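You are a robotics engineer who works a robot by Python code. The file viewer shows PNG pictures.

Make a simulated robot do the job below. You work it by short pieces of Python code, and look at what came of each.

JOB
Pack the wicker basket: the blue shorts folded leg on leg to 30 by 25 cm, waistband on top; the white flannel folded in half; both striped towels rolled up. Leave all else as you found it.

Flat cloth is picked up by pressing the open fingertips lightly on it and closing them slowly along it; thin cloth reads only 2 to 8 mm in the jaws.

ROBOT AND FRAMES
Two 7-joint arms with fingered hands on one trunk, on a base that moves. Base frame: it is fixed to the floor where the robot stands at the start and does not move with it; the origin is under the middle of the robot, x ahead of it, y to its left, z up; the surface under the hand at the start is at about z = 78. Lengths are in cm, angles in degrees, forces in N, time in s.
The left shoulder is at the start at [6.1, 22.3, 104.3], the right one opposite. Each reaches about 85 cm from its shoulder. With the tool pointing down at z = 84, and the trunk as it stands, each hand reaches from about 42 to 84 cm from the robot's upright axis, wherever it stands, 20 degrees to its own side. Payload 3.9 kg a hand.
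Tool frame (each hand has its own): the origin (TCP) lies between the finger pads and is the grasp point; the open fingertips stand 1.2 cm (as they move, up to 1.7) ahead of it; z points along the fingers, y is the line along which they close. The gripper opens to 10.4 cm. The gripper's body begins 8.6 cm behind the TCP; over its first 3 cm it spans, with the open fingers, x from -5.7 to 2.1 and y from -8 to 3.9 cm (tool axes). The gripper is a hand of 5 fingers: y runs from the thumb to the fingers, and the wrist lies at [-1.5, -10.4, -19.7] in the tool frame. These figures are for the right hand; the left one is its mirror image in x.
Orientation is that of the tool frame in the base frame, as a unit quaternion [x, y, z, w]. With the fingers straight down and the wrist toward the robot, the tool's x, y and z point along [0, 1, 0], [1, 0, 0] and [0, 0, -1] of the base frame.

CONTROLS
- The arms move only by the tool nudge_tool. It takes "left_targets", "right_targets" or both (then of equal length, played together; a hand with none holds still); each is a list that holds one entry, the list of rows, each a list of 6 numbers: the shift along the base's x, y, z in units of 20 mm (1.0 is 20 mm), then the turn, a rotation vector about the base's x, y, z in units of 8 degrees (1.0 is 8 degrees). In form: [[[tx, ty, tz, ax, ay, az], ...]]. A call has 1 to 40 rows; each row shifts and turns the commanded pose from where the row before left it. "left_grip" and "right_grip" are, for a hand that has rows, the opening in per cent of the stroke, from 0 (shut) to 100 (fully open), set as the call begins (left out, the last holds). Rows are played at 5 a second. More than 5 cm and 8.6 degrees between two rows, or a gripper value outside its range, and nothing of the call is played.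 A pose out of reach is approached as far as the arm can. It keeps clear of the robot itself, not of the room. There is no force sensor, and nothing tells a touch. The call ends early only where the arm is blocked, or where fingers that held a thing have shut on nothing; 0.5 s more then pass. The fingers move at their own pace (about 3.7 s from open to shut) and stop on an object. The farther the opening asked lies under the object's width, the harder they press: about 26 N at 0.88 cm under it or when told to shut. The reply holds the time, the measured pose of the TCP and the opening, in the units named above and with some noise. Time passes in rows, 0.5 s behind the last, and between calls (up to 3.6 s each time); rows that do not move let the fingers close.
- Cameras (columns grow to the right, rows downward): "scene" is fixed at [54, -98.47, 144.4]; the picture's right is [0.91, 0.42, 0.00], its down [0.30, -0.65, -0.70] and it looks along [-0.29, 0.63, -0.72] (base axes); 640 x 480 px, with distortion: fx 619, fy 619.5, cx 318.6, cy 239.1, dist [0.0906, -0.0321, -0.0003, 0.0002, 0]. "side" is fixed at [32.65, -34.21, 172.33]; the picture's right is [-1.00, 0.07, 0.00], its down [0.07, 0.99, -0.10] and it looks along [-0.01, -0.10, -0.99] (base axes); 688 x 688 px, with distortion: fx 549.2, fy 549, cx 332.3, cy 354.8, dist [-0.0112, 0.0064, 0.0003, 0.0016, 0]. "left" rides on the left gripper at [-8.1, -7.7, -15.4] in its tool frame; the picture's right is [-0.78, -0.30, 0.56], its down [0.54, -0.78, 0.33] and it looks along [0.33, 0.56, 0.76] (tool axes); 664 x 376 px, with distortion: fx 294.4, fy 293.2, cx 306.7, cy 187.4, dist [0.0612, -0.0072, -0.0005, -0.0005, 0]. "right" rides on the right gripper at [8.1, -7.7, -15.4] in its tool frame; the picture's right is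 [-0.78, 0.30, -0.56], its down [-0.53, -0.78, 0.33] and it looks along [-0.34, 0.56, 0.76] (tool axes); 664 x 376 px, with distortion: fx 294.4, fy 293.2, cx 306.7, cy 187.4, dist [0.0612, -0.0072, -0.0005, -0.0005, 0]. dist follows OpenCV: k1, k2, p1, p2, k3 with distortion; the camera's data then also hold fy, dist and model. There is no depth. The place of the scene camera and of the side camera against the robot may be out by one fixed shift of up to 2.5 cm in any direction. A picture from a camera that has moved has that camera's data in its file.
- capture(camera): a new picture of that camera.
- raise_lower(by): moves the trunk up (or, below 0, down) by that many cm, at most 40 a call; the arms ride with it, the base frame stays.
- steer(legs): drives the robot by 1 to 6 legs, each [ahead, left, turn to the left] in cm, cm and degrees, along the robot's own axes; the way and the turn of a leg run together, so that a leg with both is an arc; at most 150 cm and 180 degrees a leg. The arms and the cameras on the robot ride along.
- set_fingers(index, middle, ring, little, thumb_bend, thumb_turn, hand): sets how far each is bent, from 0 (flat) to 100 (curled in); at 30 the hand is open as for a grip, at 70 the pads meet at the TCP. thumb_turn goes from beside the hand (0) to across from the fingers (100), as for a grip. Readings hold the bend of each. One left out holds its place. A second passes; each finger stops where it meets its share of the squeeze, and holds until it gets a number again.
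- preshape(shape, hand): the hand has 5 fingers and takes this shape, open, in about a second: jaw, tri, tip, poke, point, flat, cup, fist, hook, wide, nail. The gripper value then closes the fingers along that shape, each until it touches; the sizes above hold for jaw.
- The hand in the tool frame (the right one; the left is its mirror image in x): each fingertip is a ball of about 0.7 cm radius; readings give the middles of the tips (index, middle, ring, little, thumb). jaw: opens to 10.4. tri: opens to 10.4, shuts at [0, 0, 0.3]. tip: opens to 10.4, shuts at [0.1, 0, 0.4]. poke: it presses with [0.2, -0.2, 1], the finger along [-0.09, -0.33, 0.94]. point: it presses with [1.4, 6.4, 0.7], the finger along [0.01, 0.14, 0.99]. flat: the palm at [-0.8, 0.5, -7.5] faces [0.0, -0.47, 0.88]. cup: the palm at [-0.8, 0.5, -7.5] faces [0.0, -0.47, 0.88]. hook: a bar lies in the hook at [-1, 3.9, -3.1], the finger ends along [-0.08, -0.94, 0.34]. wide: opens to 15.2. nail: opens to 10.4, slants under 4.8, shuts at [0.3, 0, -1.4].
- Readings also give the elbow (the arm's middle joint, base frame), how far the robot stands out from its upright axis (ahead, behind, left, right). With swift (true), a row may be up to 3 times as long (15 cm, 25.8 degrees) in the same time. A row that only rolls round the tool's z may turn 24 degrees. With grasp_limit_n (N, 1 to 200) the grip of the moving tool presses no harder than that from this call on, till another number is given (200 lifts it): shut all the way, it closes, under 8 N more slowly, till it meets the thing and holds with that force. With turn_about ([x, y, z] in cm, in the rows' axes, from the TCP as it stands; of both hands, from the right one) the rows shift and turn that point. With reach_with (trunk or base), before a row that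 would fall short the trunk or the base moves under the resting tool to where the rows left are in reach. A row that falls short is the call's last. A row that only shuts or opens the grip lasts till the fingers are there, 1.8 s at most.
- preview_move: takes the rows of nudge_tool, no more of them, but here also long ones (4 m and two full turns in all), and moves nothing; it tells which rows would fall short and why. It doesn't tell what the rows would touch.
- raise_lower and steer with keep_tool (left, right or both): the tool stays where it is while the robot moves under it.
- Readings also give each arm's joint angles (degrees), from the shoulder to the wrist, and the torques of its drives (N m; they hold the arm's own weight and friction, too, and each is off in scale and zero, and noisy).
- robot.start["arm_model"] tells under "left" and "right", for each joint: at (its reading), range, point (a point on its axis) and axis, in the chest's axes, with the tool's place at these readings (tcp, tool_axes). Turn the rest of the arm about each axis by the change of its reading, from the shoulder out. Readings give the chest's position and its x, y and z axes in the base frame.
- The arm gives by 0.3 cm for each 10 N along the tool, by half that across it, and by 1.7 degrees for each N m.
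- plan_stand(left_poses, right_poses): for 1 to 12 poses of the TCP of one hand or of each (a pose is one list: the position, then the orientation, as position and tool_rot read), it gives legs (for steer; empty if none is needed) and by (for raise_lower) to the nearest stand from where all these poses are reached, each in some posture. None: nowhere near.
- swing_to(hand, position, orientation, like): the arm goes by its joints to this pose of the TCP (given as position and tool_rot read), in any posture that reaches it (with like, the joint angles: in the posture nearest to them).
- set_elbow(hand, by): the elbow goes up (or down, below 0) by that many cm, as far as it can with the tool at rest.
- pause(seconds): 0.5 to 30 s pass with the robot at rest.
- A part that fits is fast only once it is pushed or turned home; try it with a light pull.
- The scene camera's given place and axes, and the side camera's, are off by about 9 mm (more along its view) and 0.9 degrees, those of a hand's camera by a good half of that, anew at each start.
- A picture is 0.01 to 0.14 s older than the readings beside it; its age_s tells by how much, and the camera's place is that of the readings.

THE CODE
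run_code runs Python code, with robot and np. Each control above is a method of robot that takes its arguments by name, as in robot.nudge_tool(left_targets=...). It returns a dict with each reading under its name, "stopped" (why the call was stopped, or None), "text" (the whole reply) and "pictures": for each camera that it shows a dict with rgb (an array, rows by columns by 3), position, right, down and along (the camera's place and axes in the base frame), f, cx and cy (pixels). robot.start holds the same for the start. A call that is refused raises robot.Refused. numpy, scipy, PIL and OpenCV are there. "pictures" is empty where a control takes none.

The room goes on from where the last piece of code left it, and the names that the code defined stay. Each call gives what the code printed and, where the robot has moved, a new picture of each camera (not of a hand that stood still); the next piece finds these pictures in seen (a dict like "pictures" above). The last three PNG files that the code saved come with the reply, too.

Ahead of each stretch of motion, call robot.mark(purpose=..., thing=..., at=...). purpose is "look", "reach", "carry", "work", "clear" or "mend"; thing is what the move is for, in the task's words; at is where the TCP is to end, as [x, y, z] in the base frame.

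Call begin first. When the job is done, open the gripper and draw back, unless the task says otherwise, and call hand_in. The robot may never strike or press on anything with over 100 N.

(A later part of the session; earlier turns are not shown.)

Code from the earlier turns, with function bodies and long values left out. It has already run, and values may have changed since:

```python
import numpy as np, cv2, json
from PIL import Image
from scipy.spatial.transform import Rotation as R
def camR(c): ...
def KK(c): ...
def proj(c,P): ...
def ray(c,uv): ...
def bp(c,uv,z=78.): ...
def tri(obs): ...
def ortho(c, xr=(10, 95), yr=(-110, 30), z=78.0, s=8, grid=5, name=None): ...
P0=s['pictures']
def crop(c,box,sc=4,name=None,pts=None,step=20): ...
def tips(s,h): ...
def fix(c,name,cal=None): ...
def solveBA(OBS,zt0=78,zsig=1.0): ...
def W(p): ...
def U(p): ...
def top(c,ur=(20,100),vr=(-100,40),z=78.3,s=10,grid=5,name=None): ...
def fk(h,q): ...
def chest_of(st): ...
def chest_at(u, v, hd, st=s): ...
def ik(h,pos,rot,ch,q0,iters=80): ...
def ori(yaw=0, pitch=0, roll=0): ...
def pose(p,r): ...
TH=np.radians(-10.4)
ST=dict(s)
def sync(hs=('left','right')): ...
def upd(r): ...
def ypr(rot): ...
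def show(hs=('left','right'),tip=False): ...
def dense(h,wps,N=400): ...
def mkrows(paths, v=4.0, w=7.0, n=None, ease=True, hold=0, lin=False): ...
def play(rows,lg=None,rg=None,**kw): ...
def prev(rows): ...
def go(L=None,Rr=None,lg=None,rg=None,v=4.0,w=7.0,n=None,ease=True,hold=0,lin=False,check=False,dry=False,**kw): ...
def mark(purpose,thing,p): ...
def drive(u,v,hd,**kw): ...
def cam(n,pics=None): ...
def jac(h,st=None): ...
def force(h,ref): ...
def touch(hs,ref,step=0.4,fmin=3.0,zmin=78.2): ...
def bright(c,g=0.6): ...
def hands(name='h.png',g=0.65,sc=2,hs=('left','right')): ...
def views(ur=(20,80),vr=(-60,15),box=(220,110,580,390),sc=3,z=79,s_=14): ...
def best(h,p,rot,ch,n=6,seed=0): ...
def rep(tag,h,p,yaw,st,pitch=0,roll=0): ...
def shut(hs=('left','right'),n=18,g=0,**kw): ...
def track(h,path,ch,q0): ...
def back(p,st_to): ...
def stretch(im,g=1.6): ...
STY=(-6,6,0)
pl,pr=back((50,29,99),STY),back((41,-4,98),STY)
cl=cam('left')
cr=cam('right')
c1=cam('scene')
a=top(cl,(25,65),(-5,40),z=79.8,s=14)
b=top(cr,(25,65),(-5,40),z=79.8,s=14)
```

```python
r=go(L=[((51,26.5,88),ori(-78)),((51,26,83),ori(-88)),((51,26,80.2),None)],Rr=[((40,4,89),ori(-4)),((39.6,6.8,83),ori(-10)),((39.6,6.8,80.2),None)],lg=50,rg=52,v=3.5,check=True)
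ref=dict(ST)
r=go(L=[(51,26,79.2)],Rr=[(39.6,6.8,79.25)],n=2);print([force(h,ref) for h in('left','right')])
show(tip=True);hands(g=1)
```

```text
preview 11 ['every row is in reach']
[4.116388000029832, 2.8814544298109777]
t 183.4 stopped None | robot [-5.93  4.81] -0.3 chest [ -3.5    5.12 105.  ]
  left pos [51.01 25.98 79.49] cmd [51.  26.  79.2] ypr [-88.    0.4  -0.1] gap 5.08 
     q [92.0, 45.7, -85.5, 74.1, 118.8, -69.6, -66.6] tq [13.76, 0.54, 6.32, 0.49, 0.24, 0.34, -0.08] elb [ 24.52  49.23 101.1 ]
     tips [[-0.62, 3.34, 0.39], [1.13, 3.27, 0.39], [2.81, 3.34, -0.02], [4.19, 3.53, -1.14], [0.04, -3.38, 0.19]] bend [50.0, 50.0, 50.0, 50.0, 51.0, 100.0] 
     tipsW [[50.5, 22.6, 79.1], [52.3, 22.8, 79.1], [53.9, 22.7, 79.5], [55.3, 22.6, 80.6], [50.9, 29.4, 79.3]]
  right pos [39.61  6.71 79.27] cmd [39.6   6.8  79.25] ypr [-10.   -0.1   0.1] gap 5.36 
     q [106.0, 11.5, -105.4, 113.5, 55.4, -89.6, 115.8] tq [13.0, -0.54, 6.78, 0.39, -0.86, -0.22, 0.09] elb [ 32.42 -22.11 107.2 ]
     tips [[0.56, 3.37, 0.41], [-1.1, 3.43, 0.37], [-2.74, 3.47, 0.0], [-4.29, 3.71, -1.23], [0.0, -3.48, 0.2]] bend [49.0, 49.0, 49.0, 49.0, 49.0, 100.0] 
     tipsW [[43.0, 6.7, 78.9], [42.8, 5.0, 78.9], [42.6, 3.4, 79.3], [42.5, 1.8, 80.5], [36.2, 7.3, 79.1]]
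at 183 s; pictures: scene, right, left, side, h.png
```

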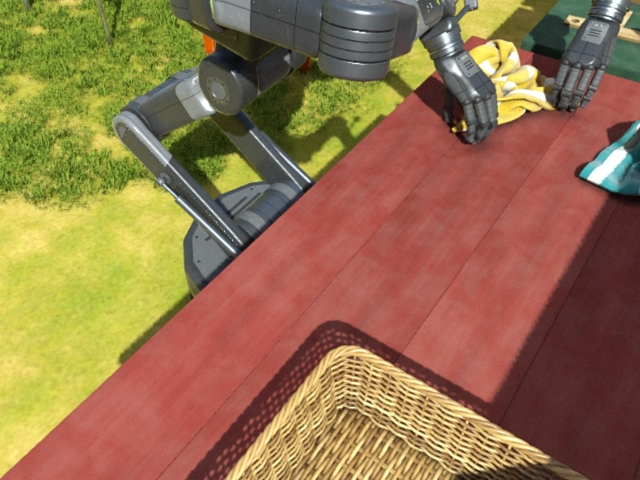

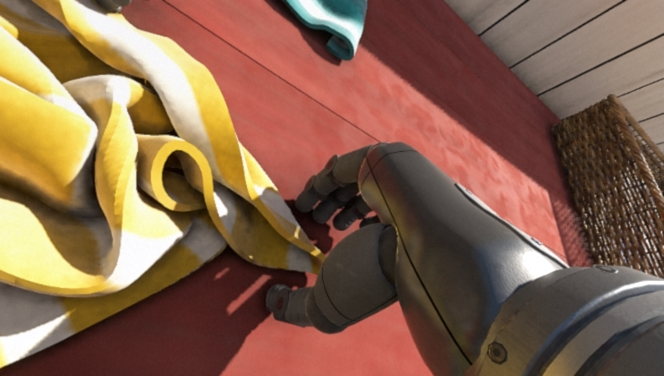

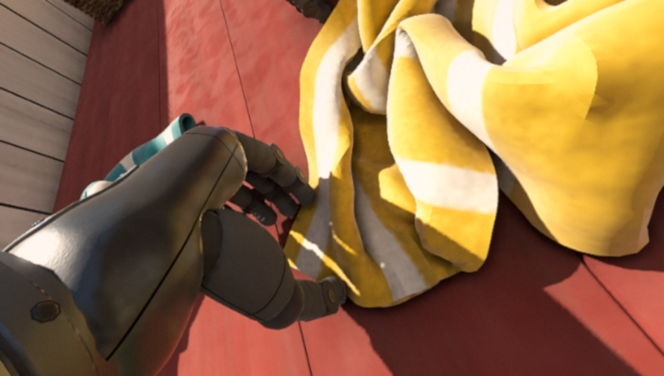

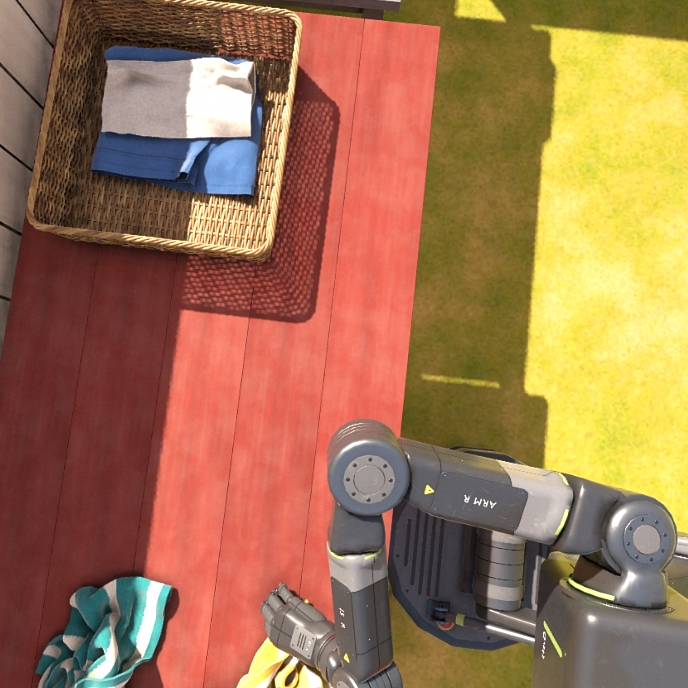

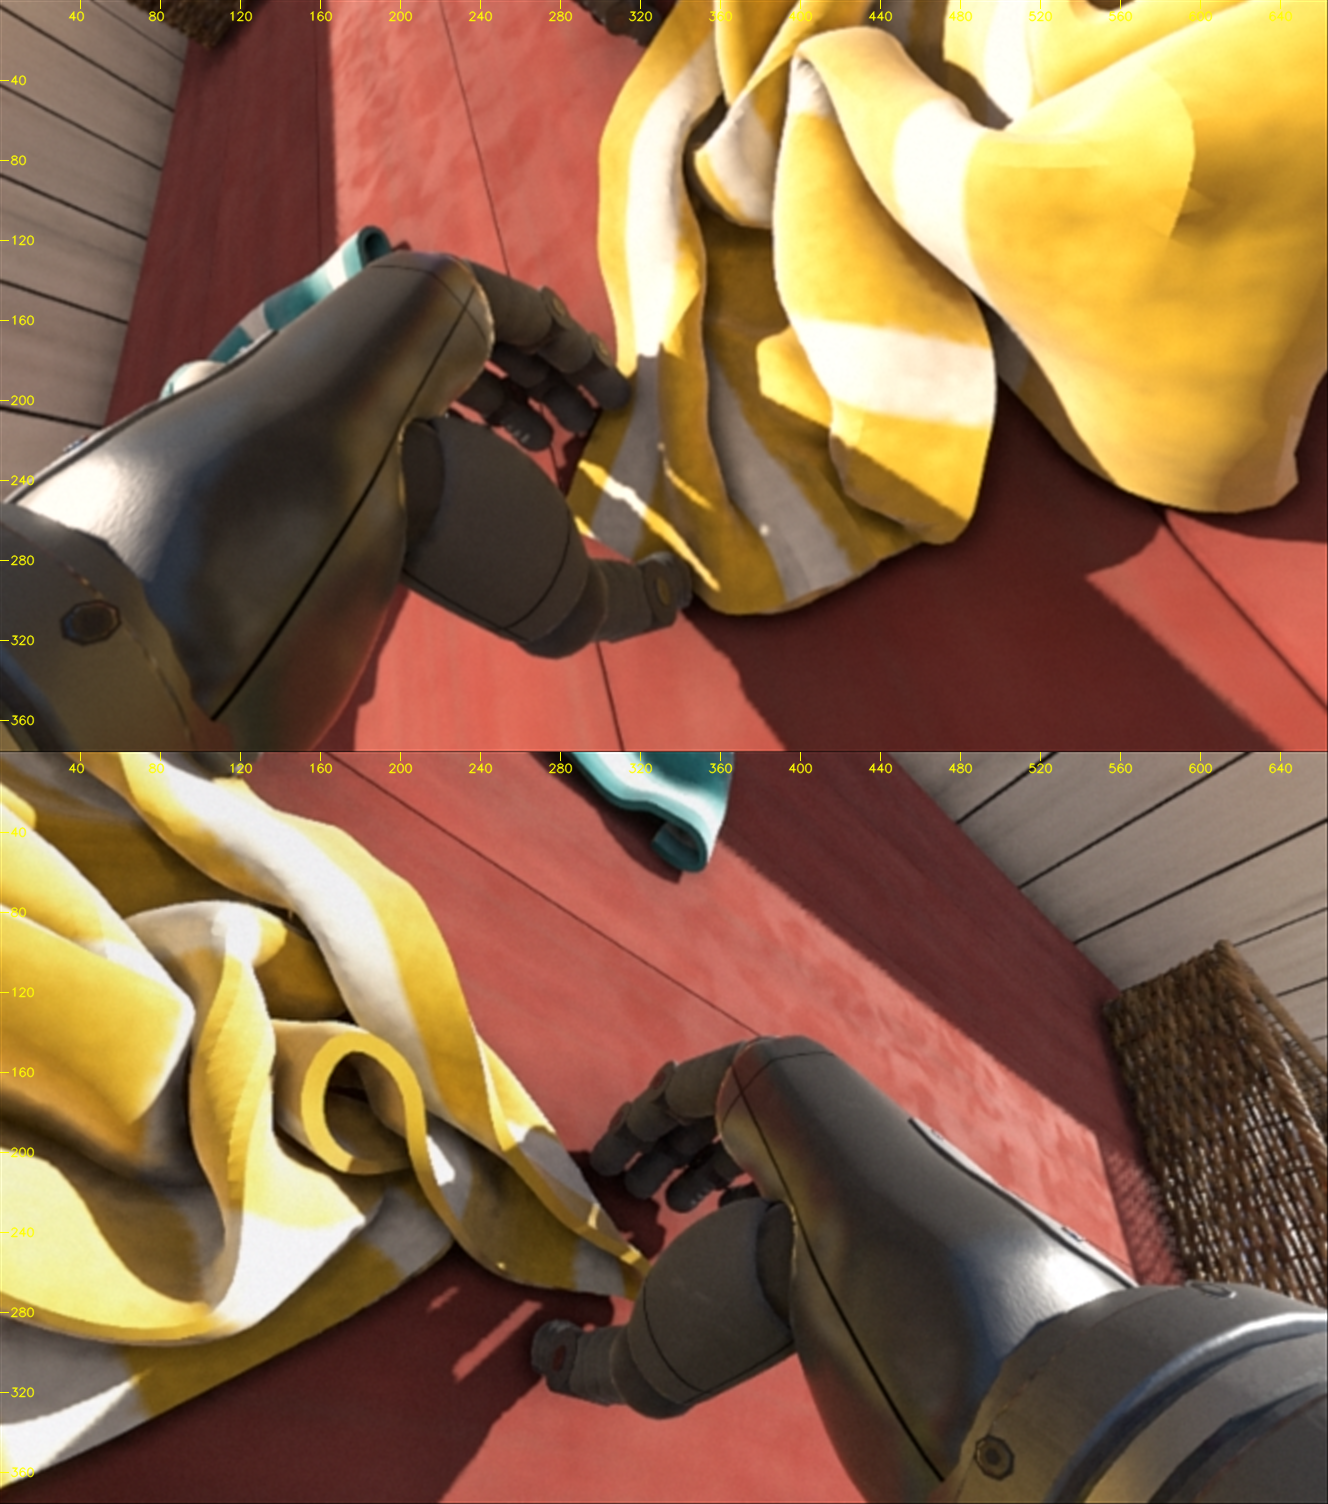

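```python
shut(n=11);show(tip=True)
mark('work','yellow striped towel',(48,-6,112))
r=go(L=[((51,26,83),None),((50,22,95),ori(-70)),((48,17,112),ori(-52,10))],Rr=[((39.6,6.8,83),None),((44,0.3,95),ori(10)),((48,-6,112),ori(30,10))],v=2.5,check=True)
show(tip=True);hands(g=1)
```

```text
t 188.0 stopped None | robot [-5.93  4.81] -0.3 chest [ -3.55   5.12 104.99]
  left pos [51.05 25.97 79.56] cmd [51.  26.  79.2] ypr [-87.9   0.5   0. ] gap 0.0 
     q [92.0, 45.6, -85.4, 74.0, 118.7, -69.6, -66.5] tq [12.83, 0.49, 5.2, 1.39, 0.28, 0.17, -0.01] elb [ 24.53  49.14 101.  ]
     tips [[-0.62, 0.47, 0.54], [1.11, 0.07, 0.49], [2.79, 0.03, 0.07], [4.23, 0.2, -1.23], [-0.2, -0.95, 0.44]] bend [67.0, 71.0, 72.0, 72.0, 70.0, 100.0] 
     tipsW [[50.4, 25.5, 79.0], [52.2, 25.9, 79.1], [53.8, 26.0, 79.5], [55.3, 25.9, 80.8], [50.8, 26.9, 79.1]]
  right pos [39.59  6.73 79.4 ] cmd [39.6   6.8  79.25] ypr [-10.   -0.1   0.1] gap 0.0 
     q [106.1, 11.5, -105.3, 113.4, 55.6, -89.7, 115.7] tq [12.54, -0.06, 6.15, 0.48, -0.71, -0.15, 0.03] elb [ 32.42 -22.11 107.2 ]
     tips [[0.61, 0.41, 0.44], [-0.9, 0.32, 0.6], [-2.64, -0.04, 0.01], [-4.2, 0.18, -1.31], [0.14, -1.11, 0.37]] bend [70.0, 70.0, 72.0, 72.0, 69.0, 100.0] 
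     tipsW [[40.1, 7.3, 79.0], [39.7, 5.8, 78.8], [39.1, 4.1, 79.4], [39.0, 2.6, 80.7], [38.5, 7.1, 79.0]]
preview 17 ['every row is in reach']
t 192.3 stopped None | robot [-5.93  4.81] -0.3 chest [ -3.48   5.   104.96]
  left pos [ 47.98  16.9  111.99] cmd [ 48.  17. 112.] ypr [-52.3  10.1   0.2] gap 0.0 
     q [126.2, 44.2, -80.6, 89.8, 110.2, -69.6, -0.1] tq [13.37, -1.63, 7.15, -1.49, 0.01, 0.94, 0.0] elb [ 22.6   48.58 115.5 ]
     tips [[-0.67, 0.57, 0.52], [1.11, 0.07, 0.49], [2.79, 0.03, 0.07], [4.23, 0.2, -1.23], [0.03, -0.66, 0.35]] bend [67.0, 71.0, 72.0, 72.0, 70.0, 100.0] 
     tipsW [[47.8, 16.0, 111.6], [49.0, 17.5, 111.5], [50.2, 18.6, 111.9], [51.3, 19.5, 113.2], [47.6, 17.4, 111.5]]
  right pos [ 48.05  -6.16 111.97] cmd [ 48.  -6. 112.] ypr [29.7 10.1  0. ] gap 0.0 
     q [127.6, 41.8, -79.7, 97.7, 91.1, -73.8, 31.7] tq [12.88, -1.83, 7.28, -0.8, -0.72, 0.57, 0.1] elb [ 22.7  -37.82 116.5 ]
     tips [[0.54, 0.51, 0.53], [-0.84, 0.28, 0.64], [-2.64, -0.04, 0.01], [-4.2, 0.18, -1.31], [0.27, -0.91, 0.48]] bend [69.0, 70.0, 72.0, 72.0, 70.0, 100.0] 
     tipsW [[48.3, -5.4, 111.5], [48.8, -6.7, 111.4], [49.3, -8.5, 112.0], [50.1, -9.8, 113.3], [47.2, -6.3, 111.3]]
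at 193 s; pictures: scene, right, left, side, h.png
```

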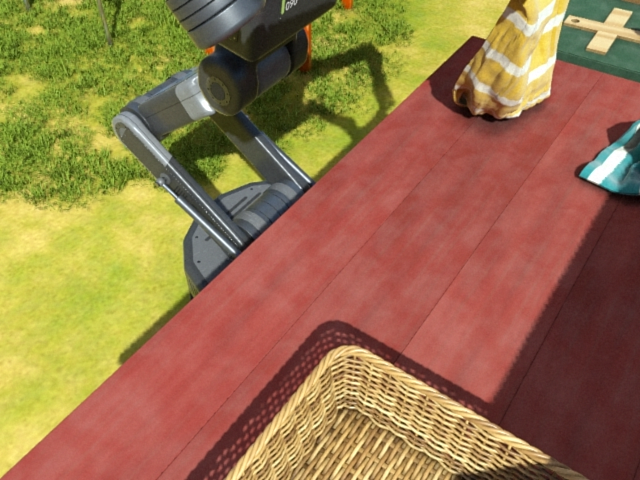

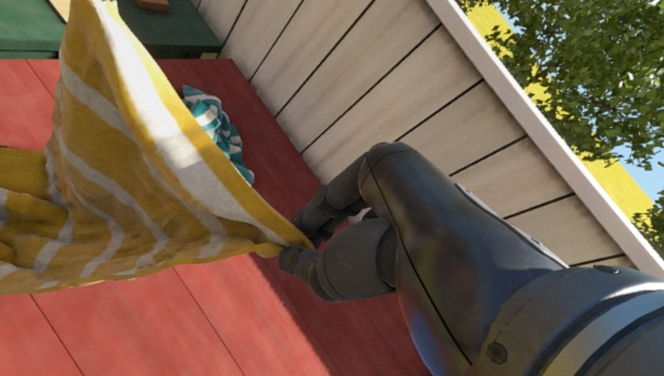

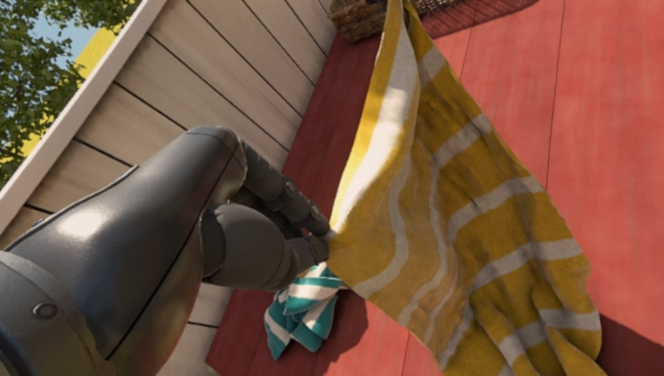

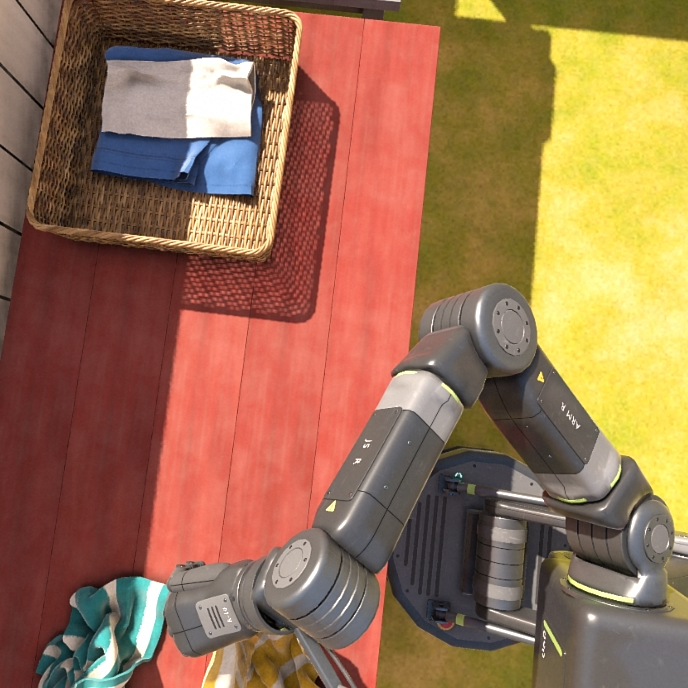

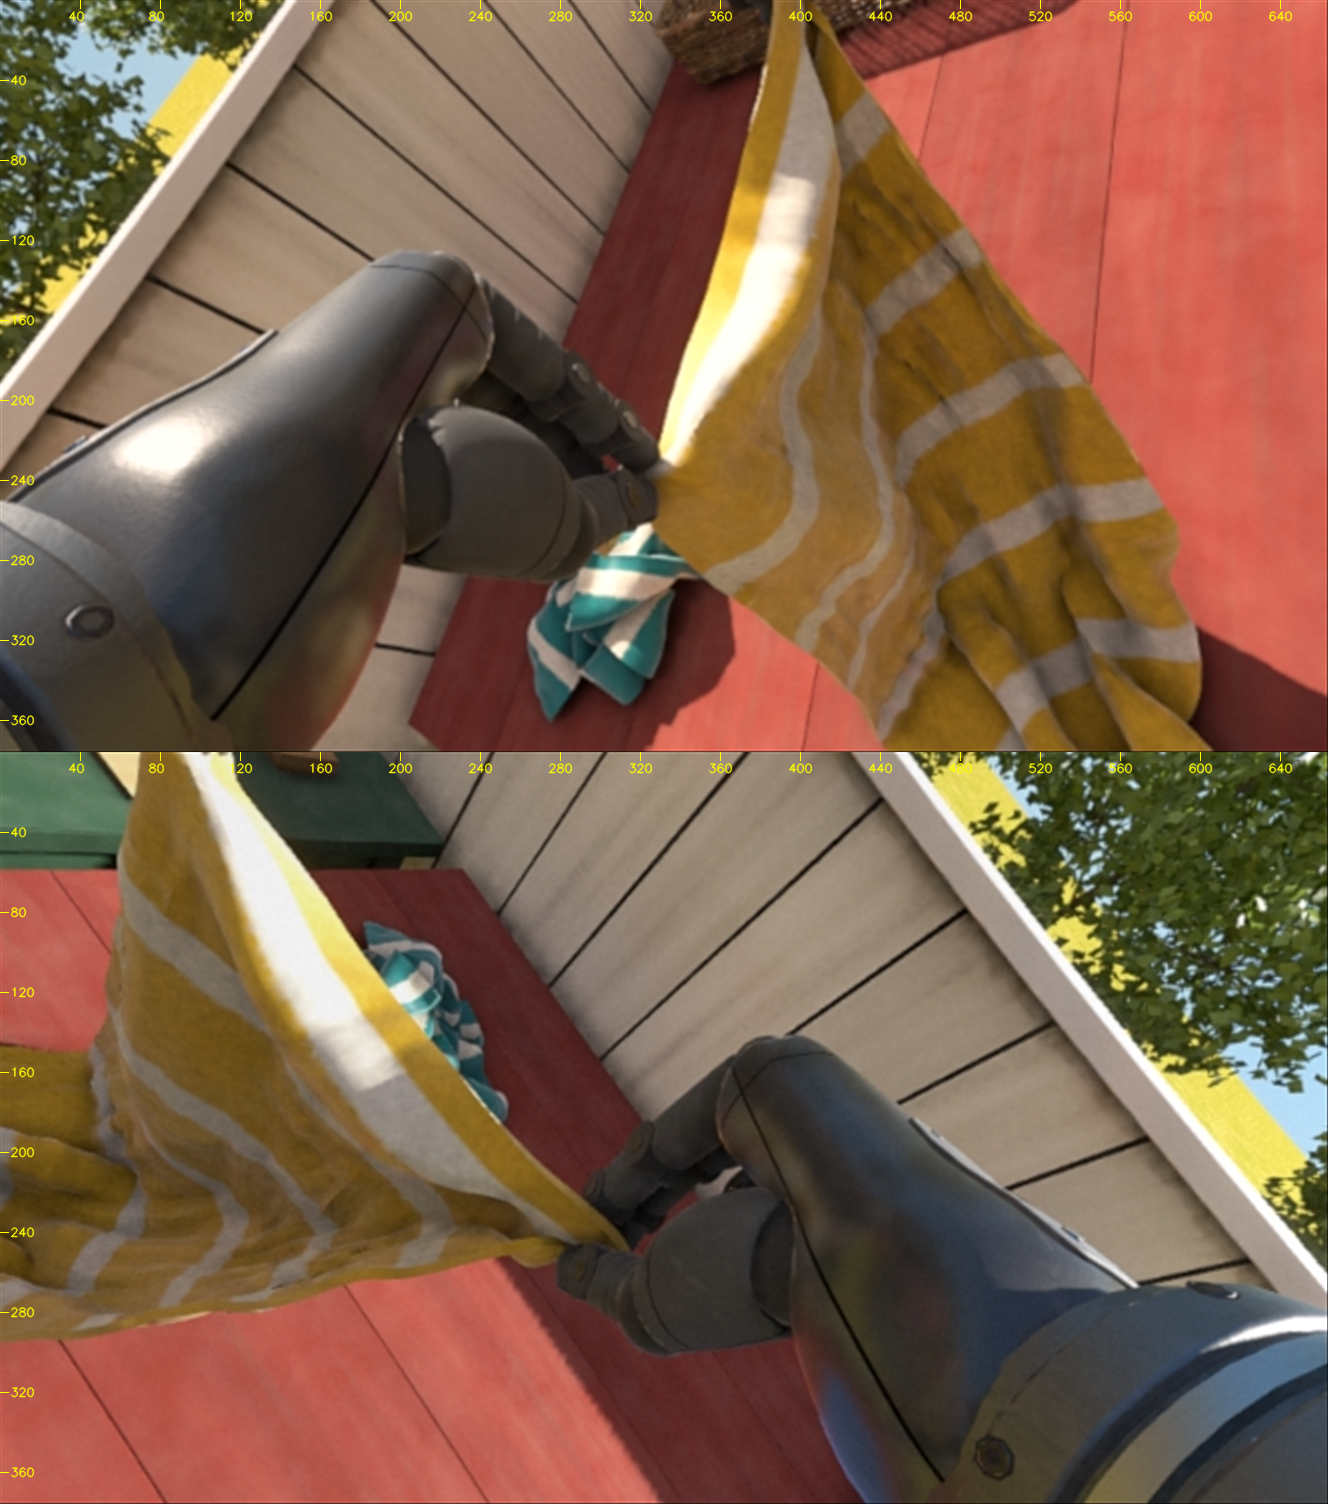

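```python
r=go(L=[((54,16.8,131),ori(-42,28))],Rr=[((54,-7.2,131),ori(34,28))],v=3,check=True)
show()
c1=cam('scene');crop(c1,(420,0,640,160),4,'c1.png');hands(g=1)
```

```text
preview 8 ['every row is in reach']
t 194.9 stopped None | robot [-5.93  4.81] -0.3 chest [ -3.47   5.   104.99]
  left pos [ 54.02  16.79 130.95] cmd [ 54.   16.8 131. ] ypr [-42.2  28.    0.1] gap 0.0 
     q [137.7, 31.2, -76.4, 59.8, 108.9, -68.5, -2.3] tq [13.87, -2.13, 5.51, -0.58, -0.1, 1.26, 0.09] elb [ 23.11  42.47 122.4 ]
  right pos [ 54.06  -7.3  130.91] cmd [ 54.   -7.2 131. ] ypr [34.2 27.7 -0.1] gap 0.0 
     q [135.8, 30.7, -71.2, 64.1, 96.4, -71.0, 8.5] tq [13.99, -1.65, 5.88, 0.03, -0.36, 0.89, 0.09] elb [ 23.35 -32.52 121.8 ]
at 196 s; pictures: scene, right, left, side, c1.png, h.png
```

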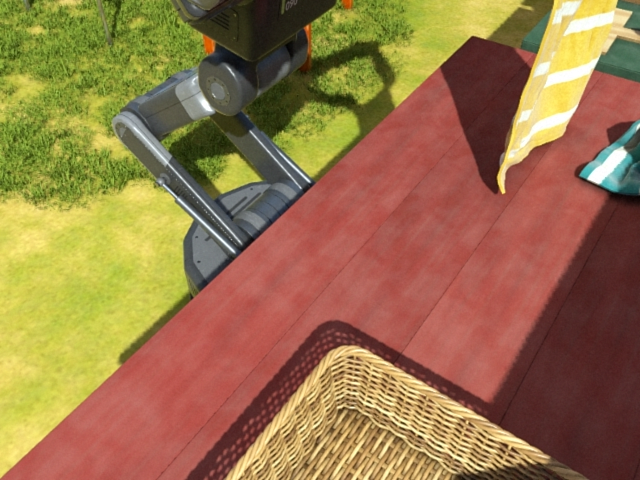

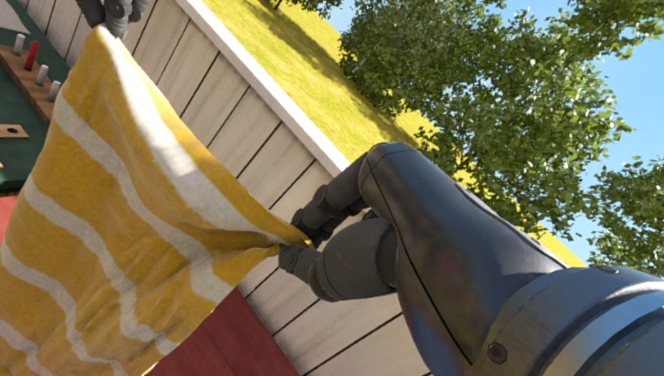

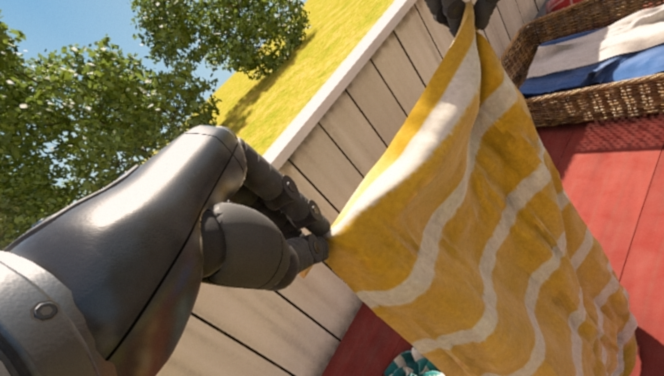

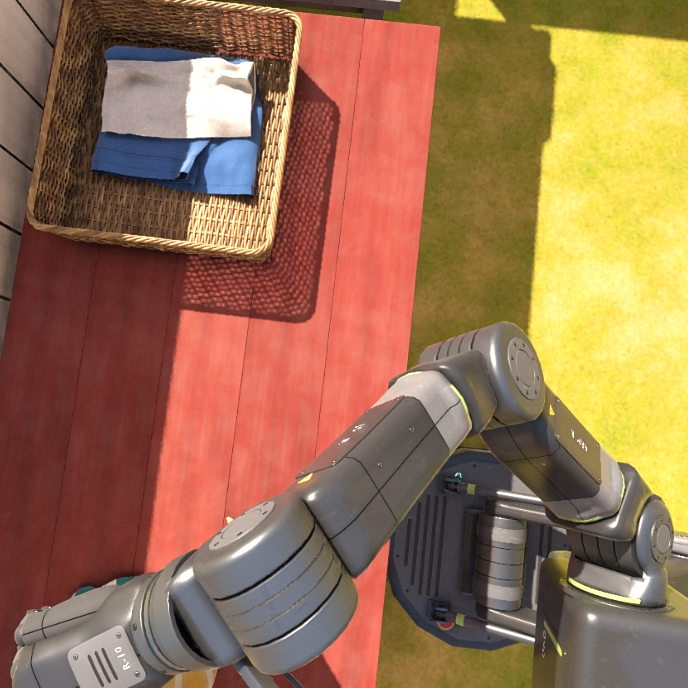

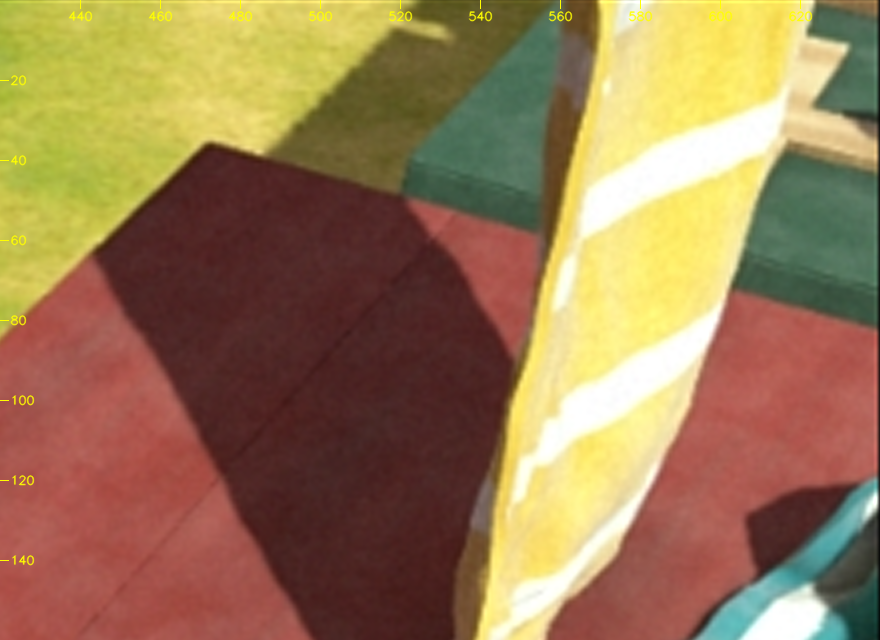

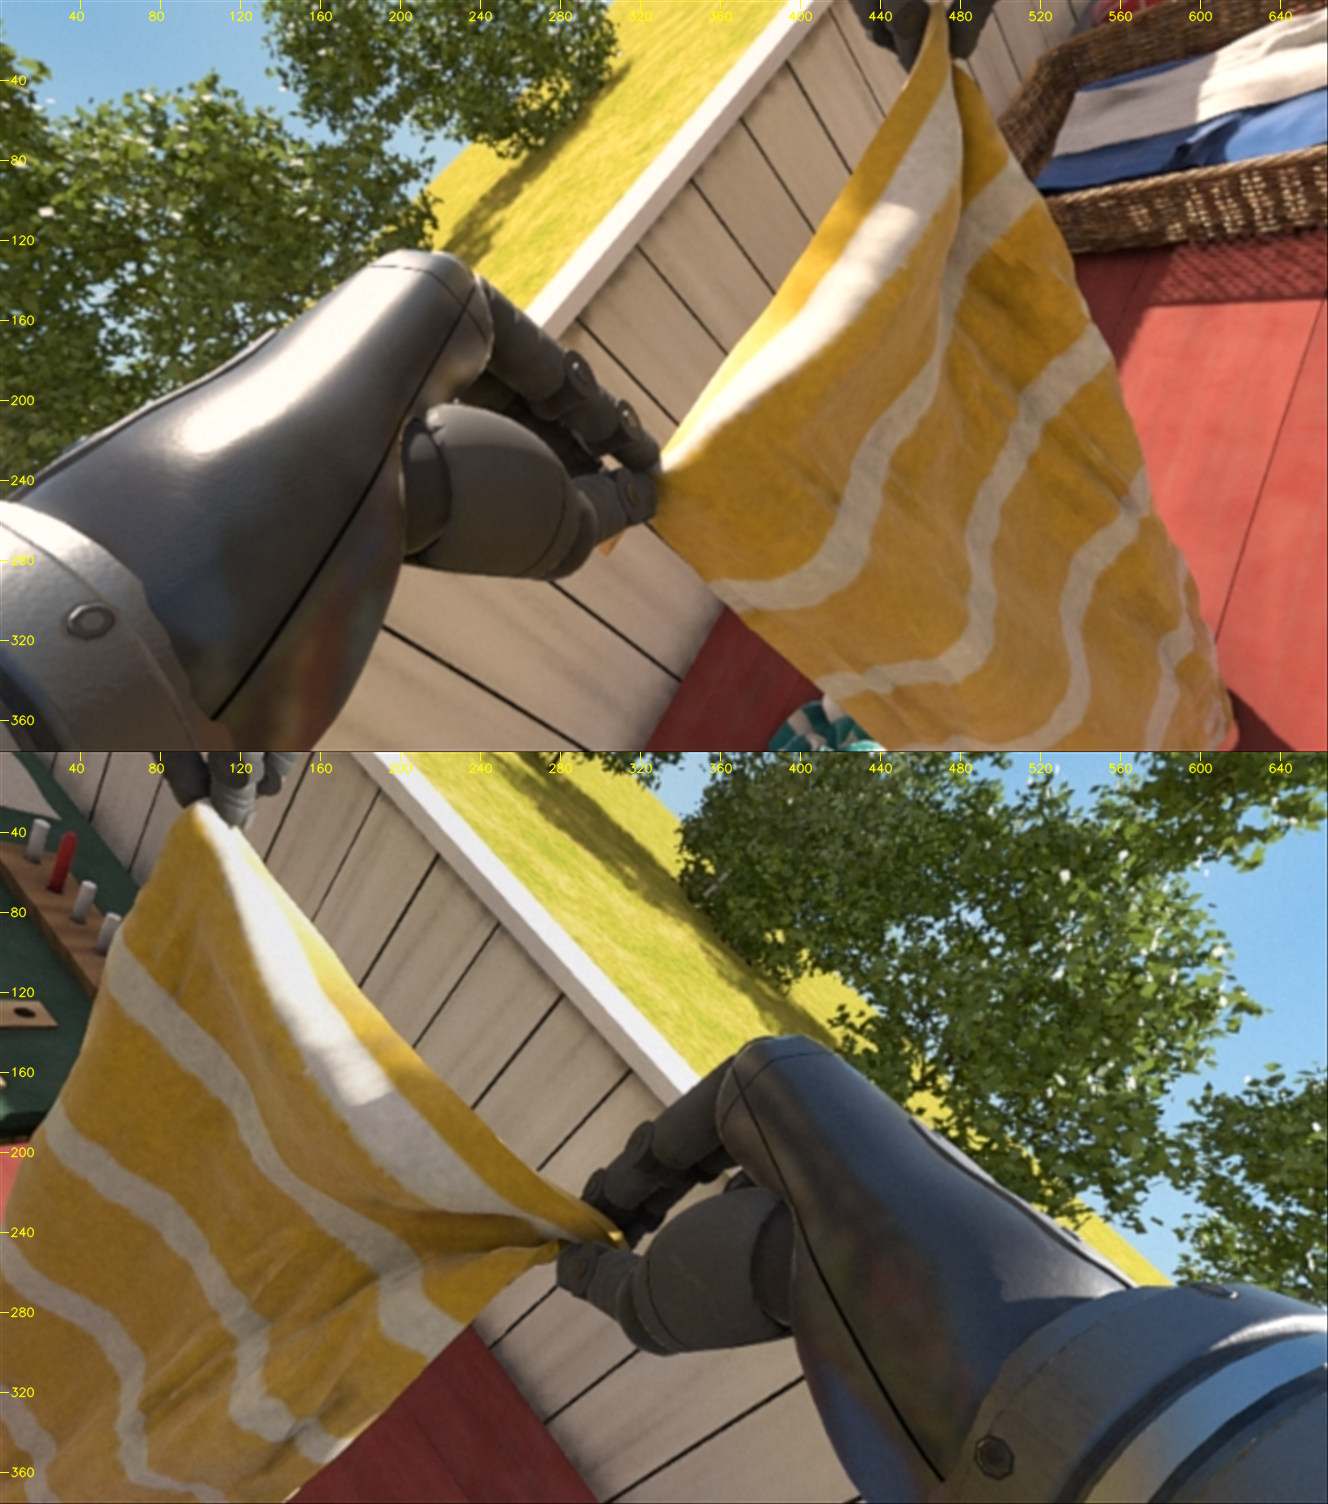

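```python
def drive2(pts,**kw):
    x,y,h0=ST['robot x, y, heading'];legs=[];p=np.array([x,y,0.])
    for u,v,hd in pts:
        q=W([u,v,0]);d=R.from_euler('z',-h0,degrees=True).apply(q-p);turn=hd+np.degrees(TH)-h0
        a=np.radians(turn);k=1 if abs(a)<1e-4 else (a/2)/np.sin(a/2)
        d=R.from_euler('z',-a/2).apply(d)*k;legs.append([float(d[0]),float(d[1]),float(turn)]);p=q;h0+=turn
    r=upd(robot.steer(legs=legs,**kw));sync();return r
mark('carry','yellow striped towel',(30,-22,81))
r=drive2([(-3,-15,0),(10,-22,0)]);show()
x,y,hd=ST['robot x, y, heading']
r=go(L=[((84,-9.3,132),ori(-30,42))],Rr=[((84,-34.8,132),ori(26,42))],v=2,check=True)
show();views((20,100),(-60,15),(300,0,640,400),2,s_=10);hands(g=1)
```

```text
t 199.5 stopped None | robot [  9.89 -21.72] -0.2 chest [ 12.5  -21.79 104.99]
  left pos [ 69.93 -10.1  130.95] cmd [ 69.93 -10.1  130.95] ypr [-42.3  28.1   0. ] gap 0.0 
     q [137.7, 31.3, -76.4, 60.1, 108.8, -68.4, -2.2] tq [14.24, -2.09, 5.32, -0.77, -0.04, 1.21, 0.02] elb [ 39.11  15.72 122.4 ]
  right pos [ 69.9  -34.12 130.96] cmd [ 69.9  -34.12 130.96] ypr [34.1 28.2  0.2] gap 0.0 
     q [135.7, 31.1, -71.1, 64.8, 96.2, -70.6, 9.2] tq [13.67, -1.62, 5.86, -0.11, -0.35, 0.87, 0.04] elb [ 39.2 -59.6 121.8]
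preview 9 ['every row is in reach']
t 202.2 stopped None | robot [  9.89 -21.72] -0.2 chest [ 12.6  -21.81 105.01]
  left pos [ 84.15  -9.32 131.99] cmd [ 84.   -9.3 132. ] ypr [-29.9  41.8  -0. ] gap 0.0 
     q [132.0, 18.2, -77.3, 34.3, 102.7, -49.6, -10.5] tq [17.61, -0.6, 4.11, 0.63, 0.0, 1.27, 0.08] elb [ 43.13   8.73 121.5 ]
  right pos [ 84.05 -34.8  131.91] cmd [ 84.  -34.8 132. ] ypr [25.9 42.  -0. ] gap 0.0 
     q [129.2, 18.2, -68.8, 38.7, 87.7, -51.2, -2.2] tq [16.7, -0.59, 4.74, 1.53, -0.08, 0.94, 0.09] elb [ 43.33 -52.74 120.4 ]
at 204 s; pictures: scene, right, left, side, c1.png, o1.png, h.png
```

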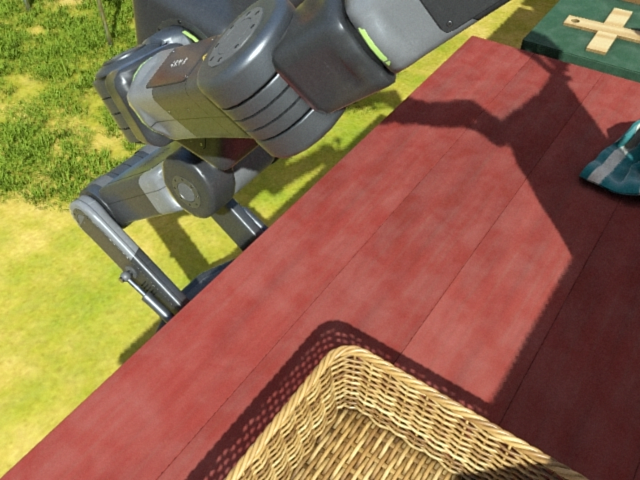

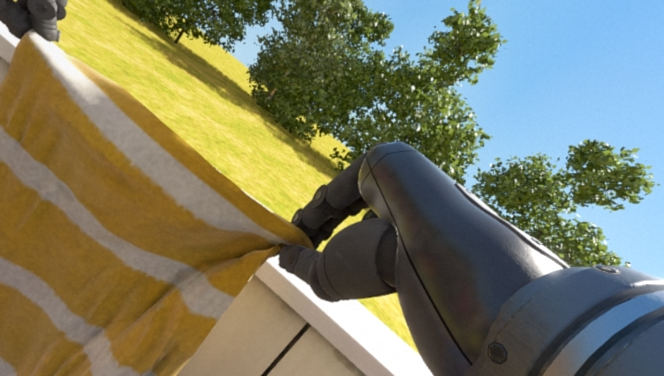

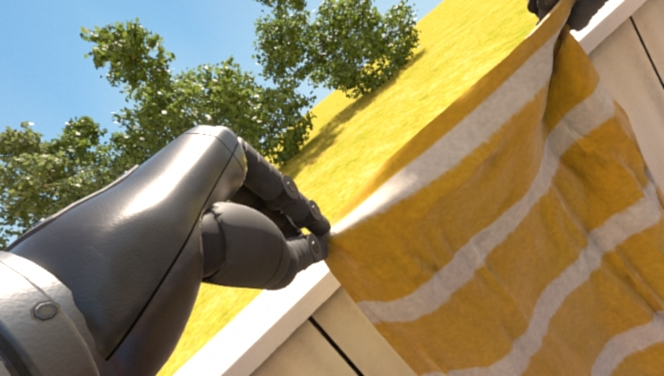

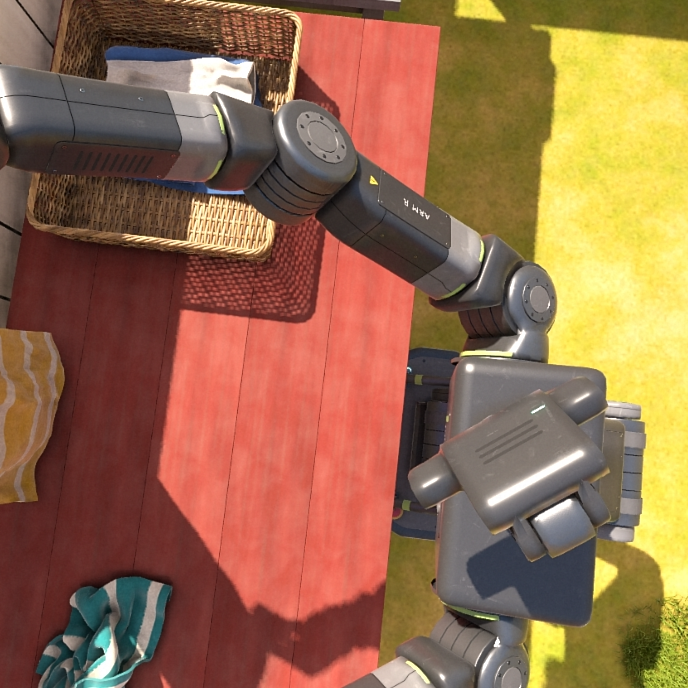

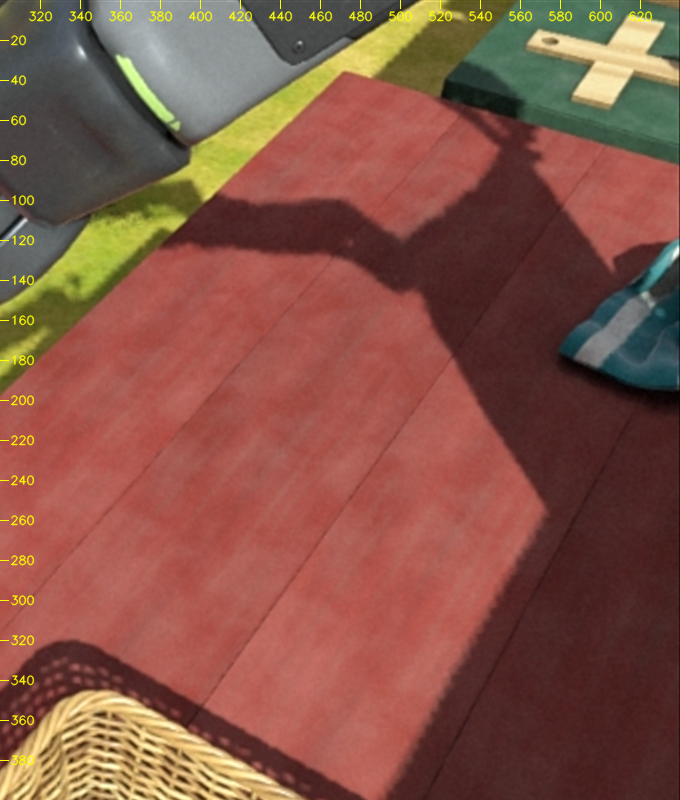

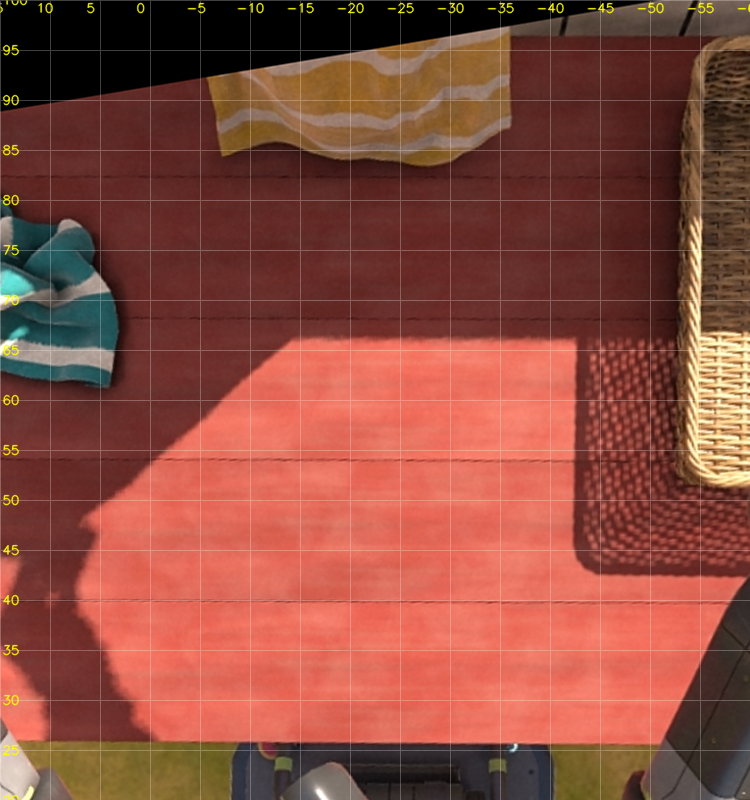

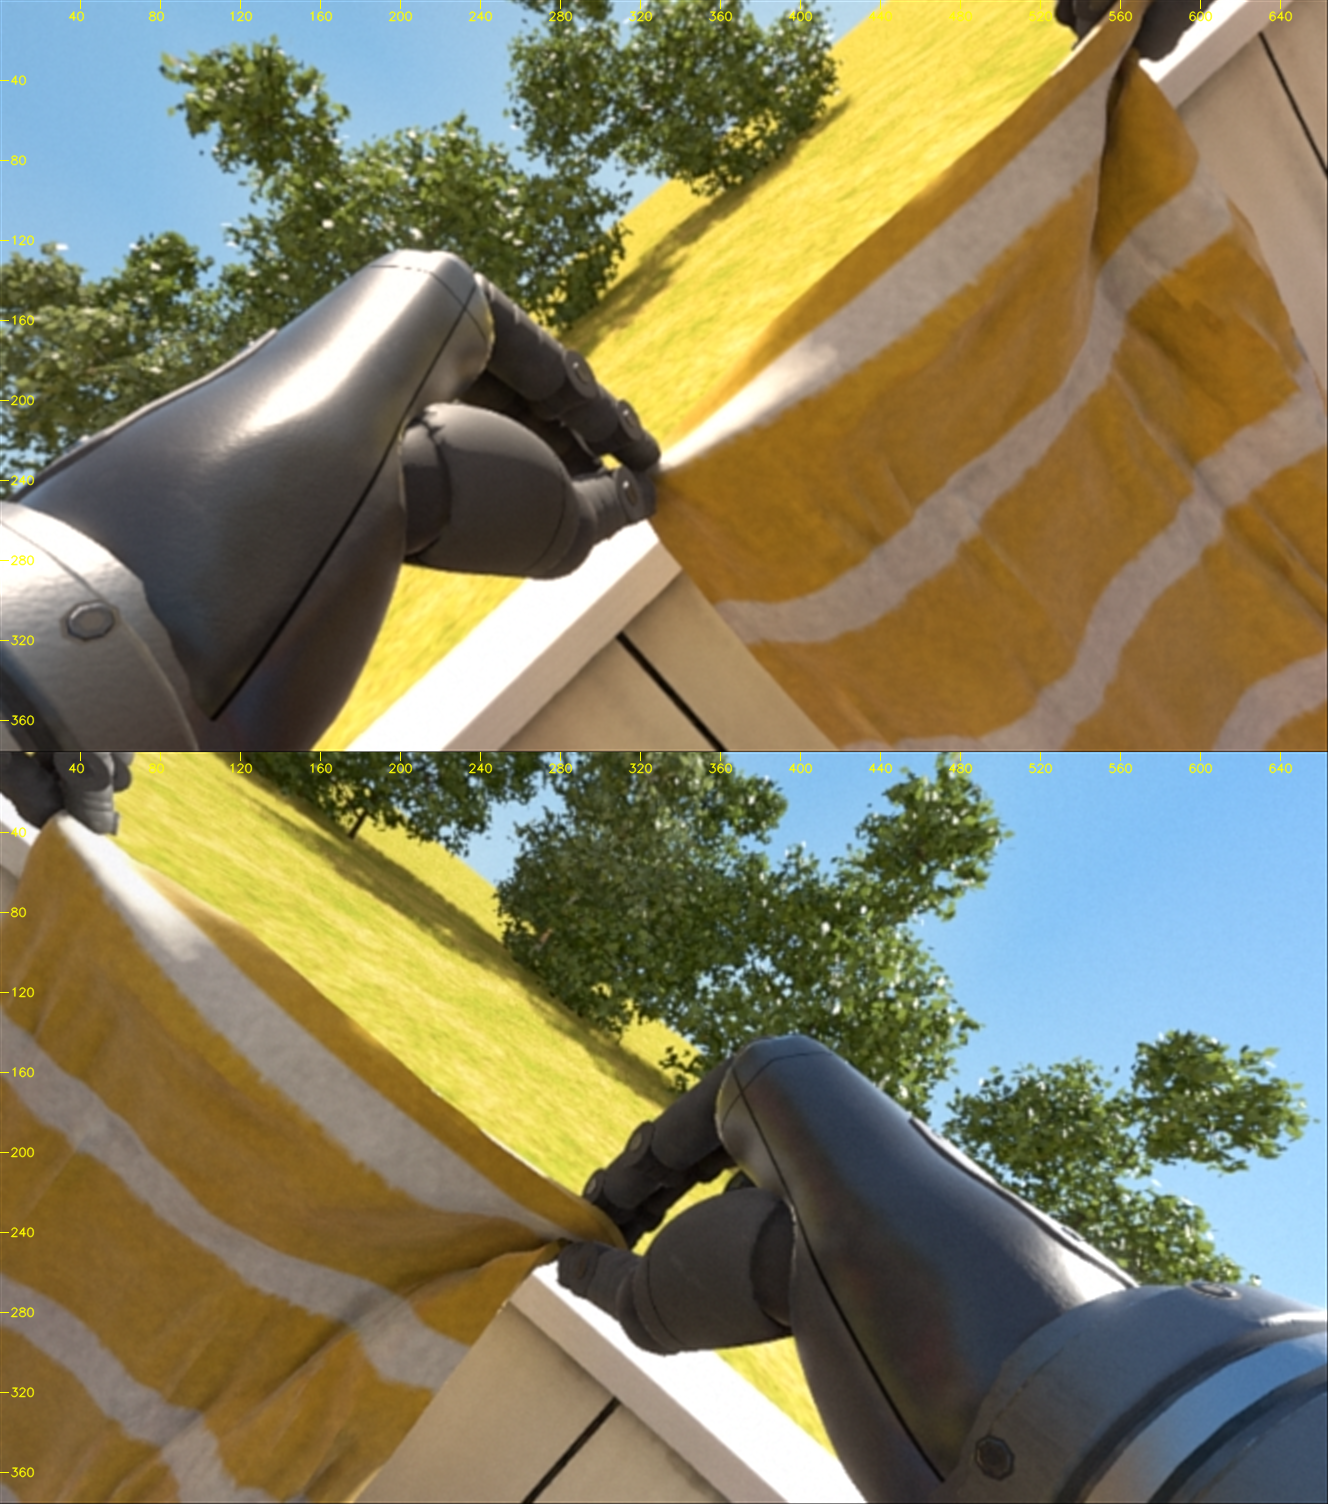

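```python
r=go(L=[((80.5,-9.4,128.5),ori(-30,40)),((57,-9.4,105.5),ori(-32,20))],Rr=[((80.5,-34.7,128.5),ori(26,40)),((57,-34.7,105.5),ori(28,20))],v=2.6,check=True)
r=drive(-14,-22,0,keep_tool='both');show()
r=go(L=[((38,-9.4,87.5),ori(-32,10)),((30,-9.4,82),ori(-32,5))],Rr=[((38,-34.7,87.5),ori(28,10)),((30,-34.7,82),ori(28,5))],v=2.6,check=True)
show();views((20,100),(-60,15),(200,100,640,440),2,s_=11,z=78.4);hands(g=1)
```

```text
preview 17 ['every row is in reach']
t 215.6 stopped None | robot [-13.68 -21.85] -0.1 chest [-11.57 -21.96 104.99]
  left pos [ 56.8   -9.31 105.43] cmd [ 56.8   -9.31 105.43] ypr [-31.8  20.    0.1] gap 0.0 
     q [118.7, 34.4, -91.5, 71.1, 94.4, -46.7, 8.2] tq [17.24, -1.41, 7.31, -1.03, -0.15, 1.04, 0.0] elb [ 18.81  17.18 113.2 ]
  right pos [ 56.8  -34.52 105.47] cmd [ 56.8  -34.52 105.47] ypr [28.1 20.1  0. ] gap 0.0 
     q [114.7, 33.9, -84.2, 72.9, 84.1, -51.0, 15.5] tq [17.01, -0.55, 7.73, 0.23, -0.46, 0.71, 0.1] elb [ 19.33 -61.01 111.7 ]
preview 16 ['every row is in reach']
t 219.5 stopped None | robot [-13.67 -21.86] -0.1 chest [-11.7  -21.98 104.98]
  left pos [29.96 -9.41 81.99] cmd [30.  -9.4 82. ] ypr [-32.2   5.    0. ] gap 0.0 
     q [106.3, 57.4, -105.0, 133.8, 50.1, -53.5, 58.7] tq [11.28, -0.11, 6.44, 0.39, -0.5, 0.42, -0.03] elb [ 11.45  26.81 105.9 ]
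  right pos [ 29.95 -34.74  82.01] cmd [ 30.  -34.7  82. ] ypr [27.8  4.8 -0. ] gap 0.0 
     q [98.4, 57.0, -96.0, 134.6, 48.1, -60.7, 61.0] tq [9.9, -0.34, 6.92, 1.43, -0.89, 0.12, 0.05] elb [ 11.45 -70.69 103.5 ]
at 220 s; pictures: scene, right, left, side, c1.png, o1.png, h.png
```

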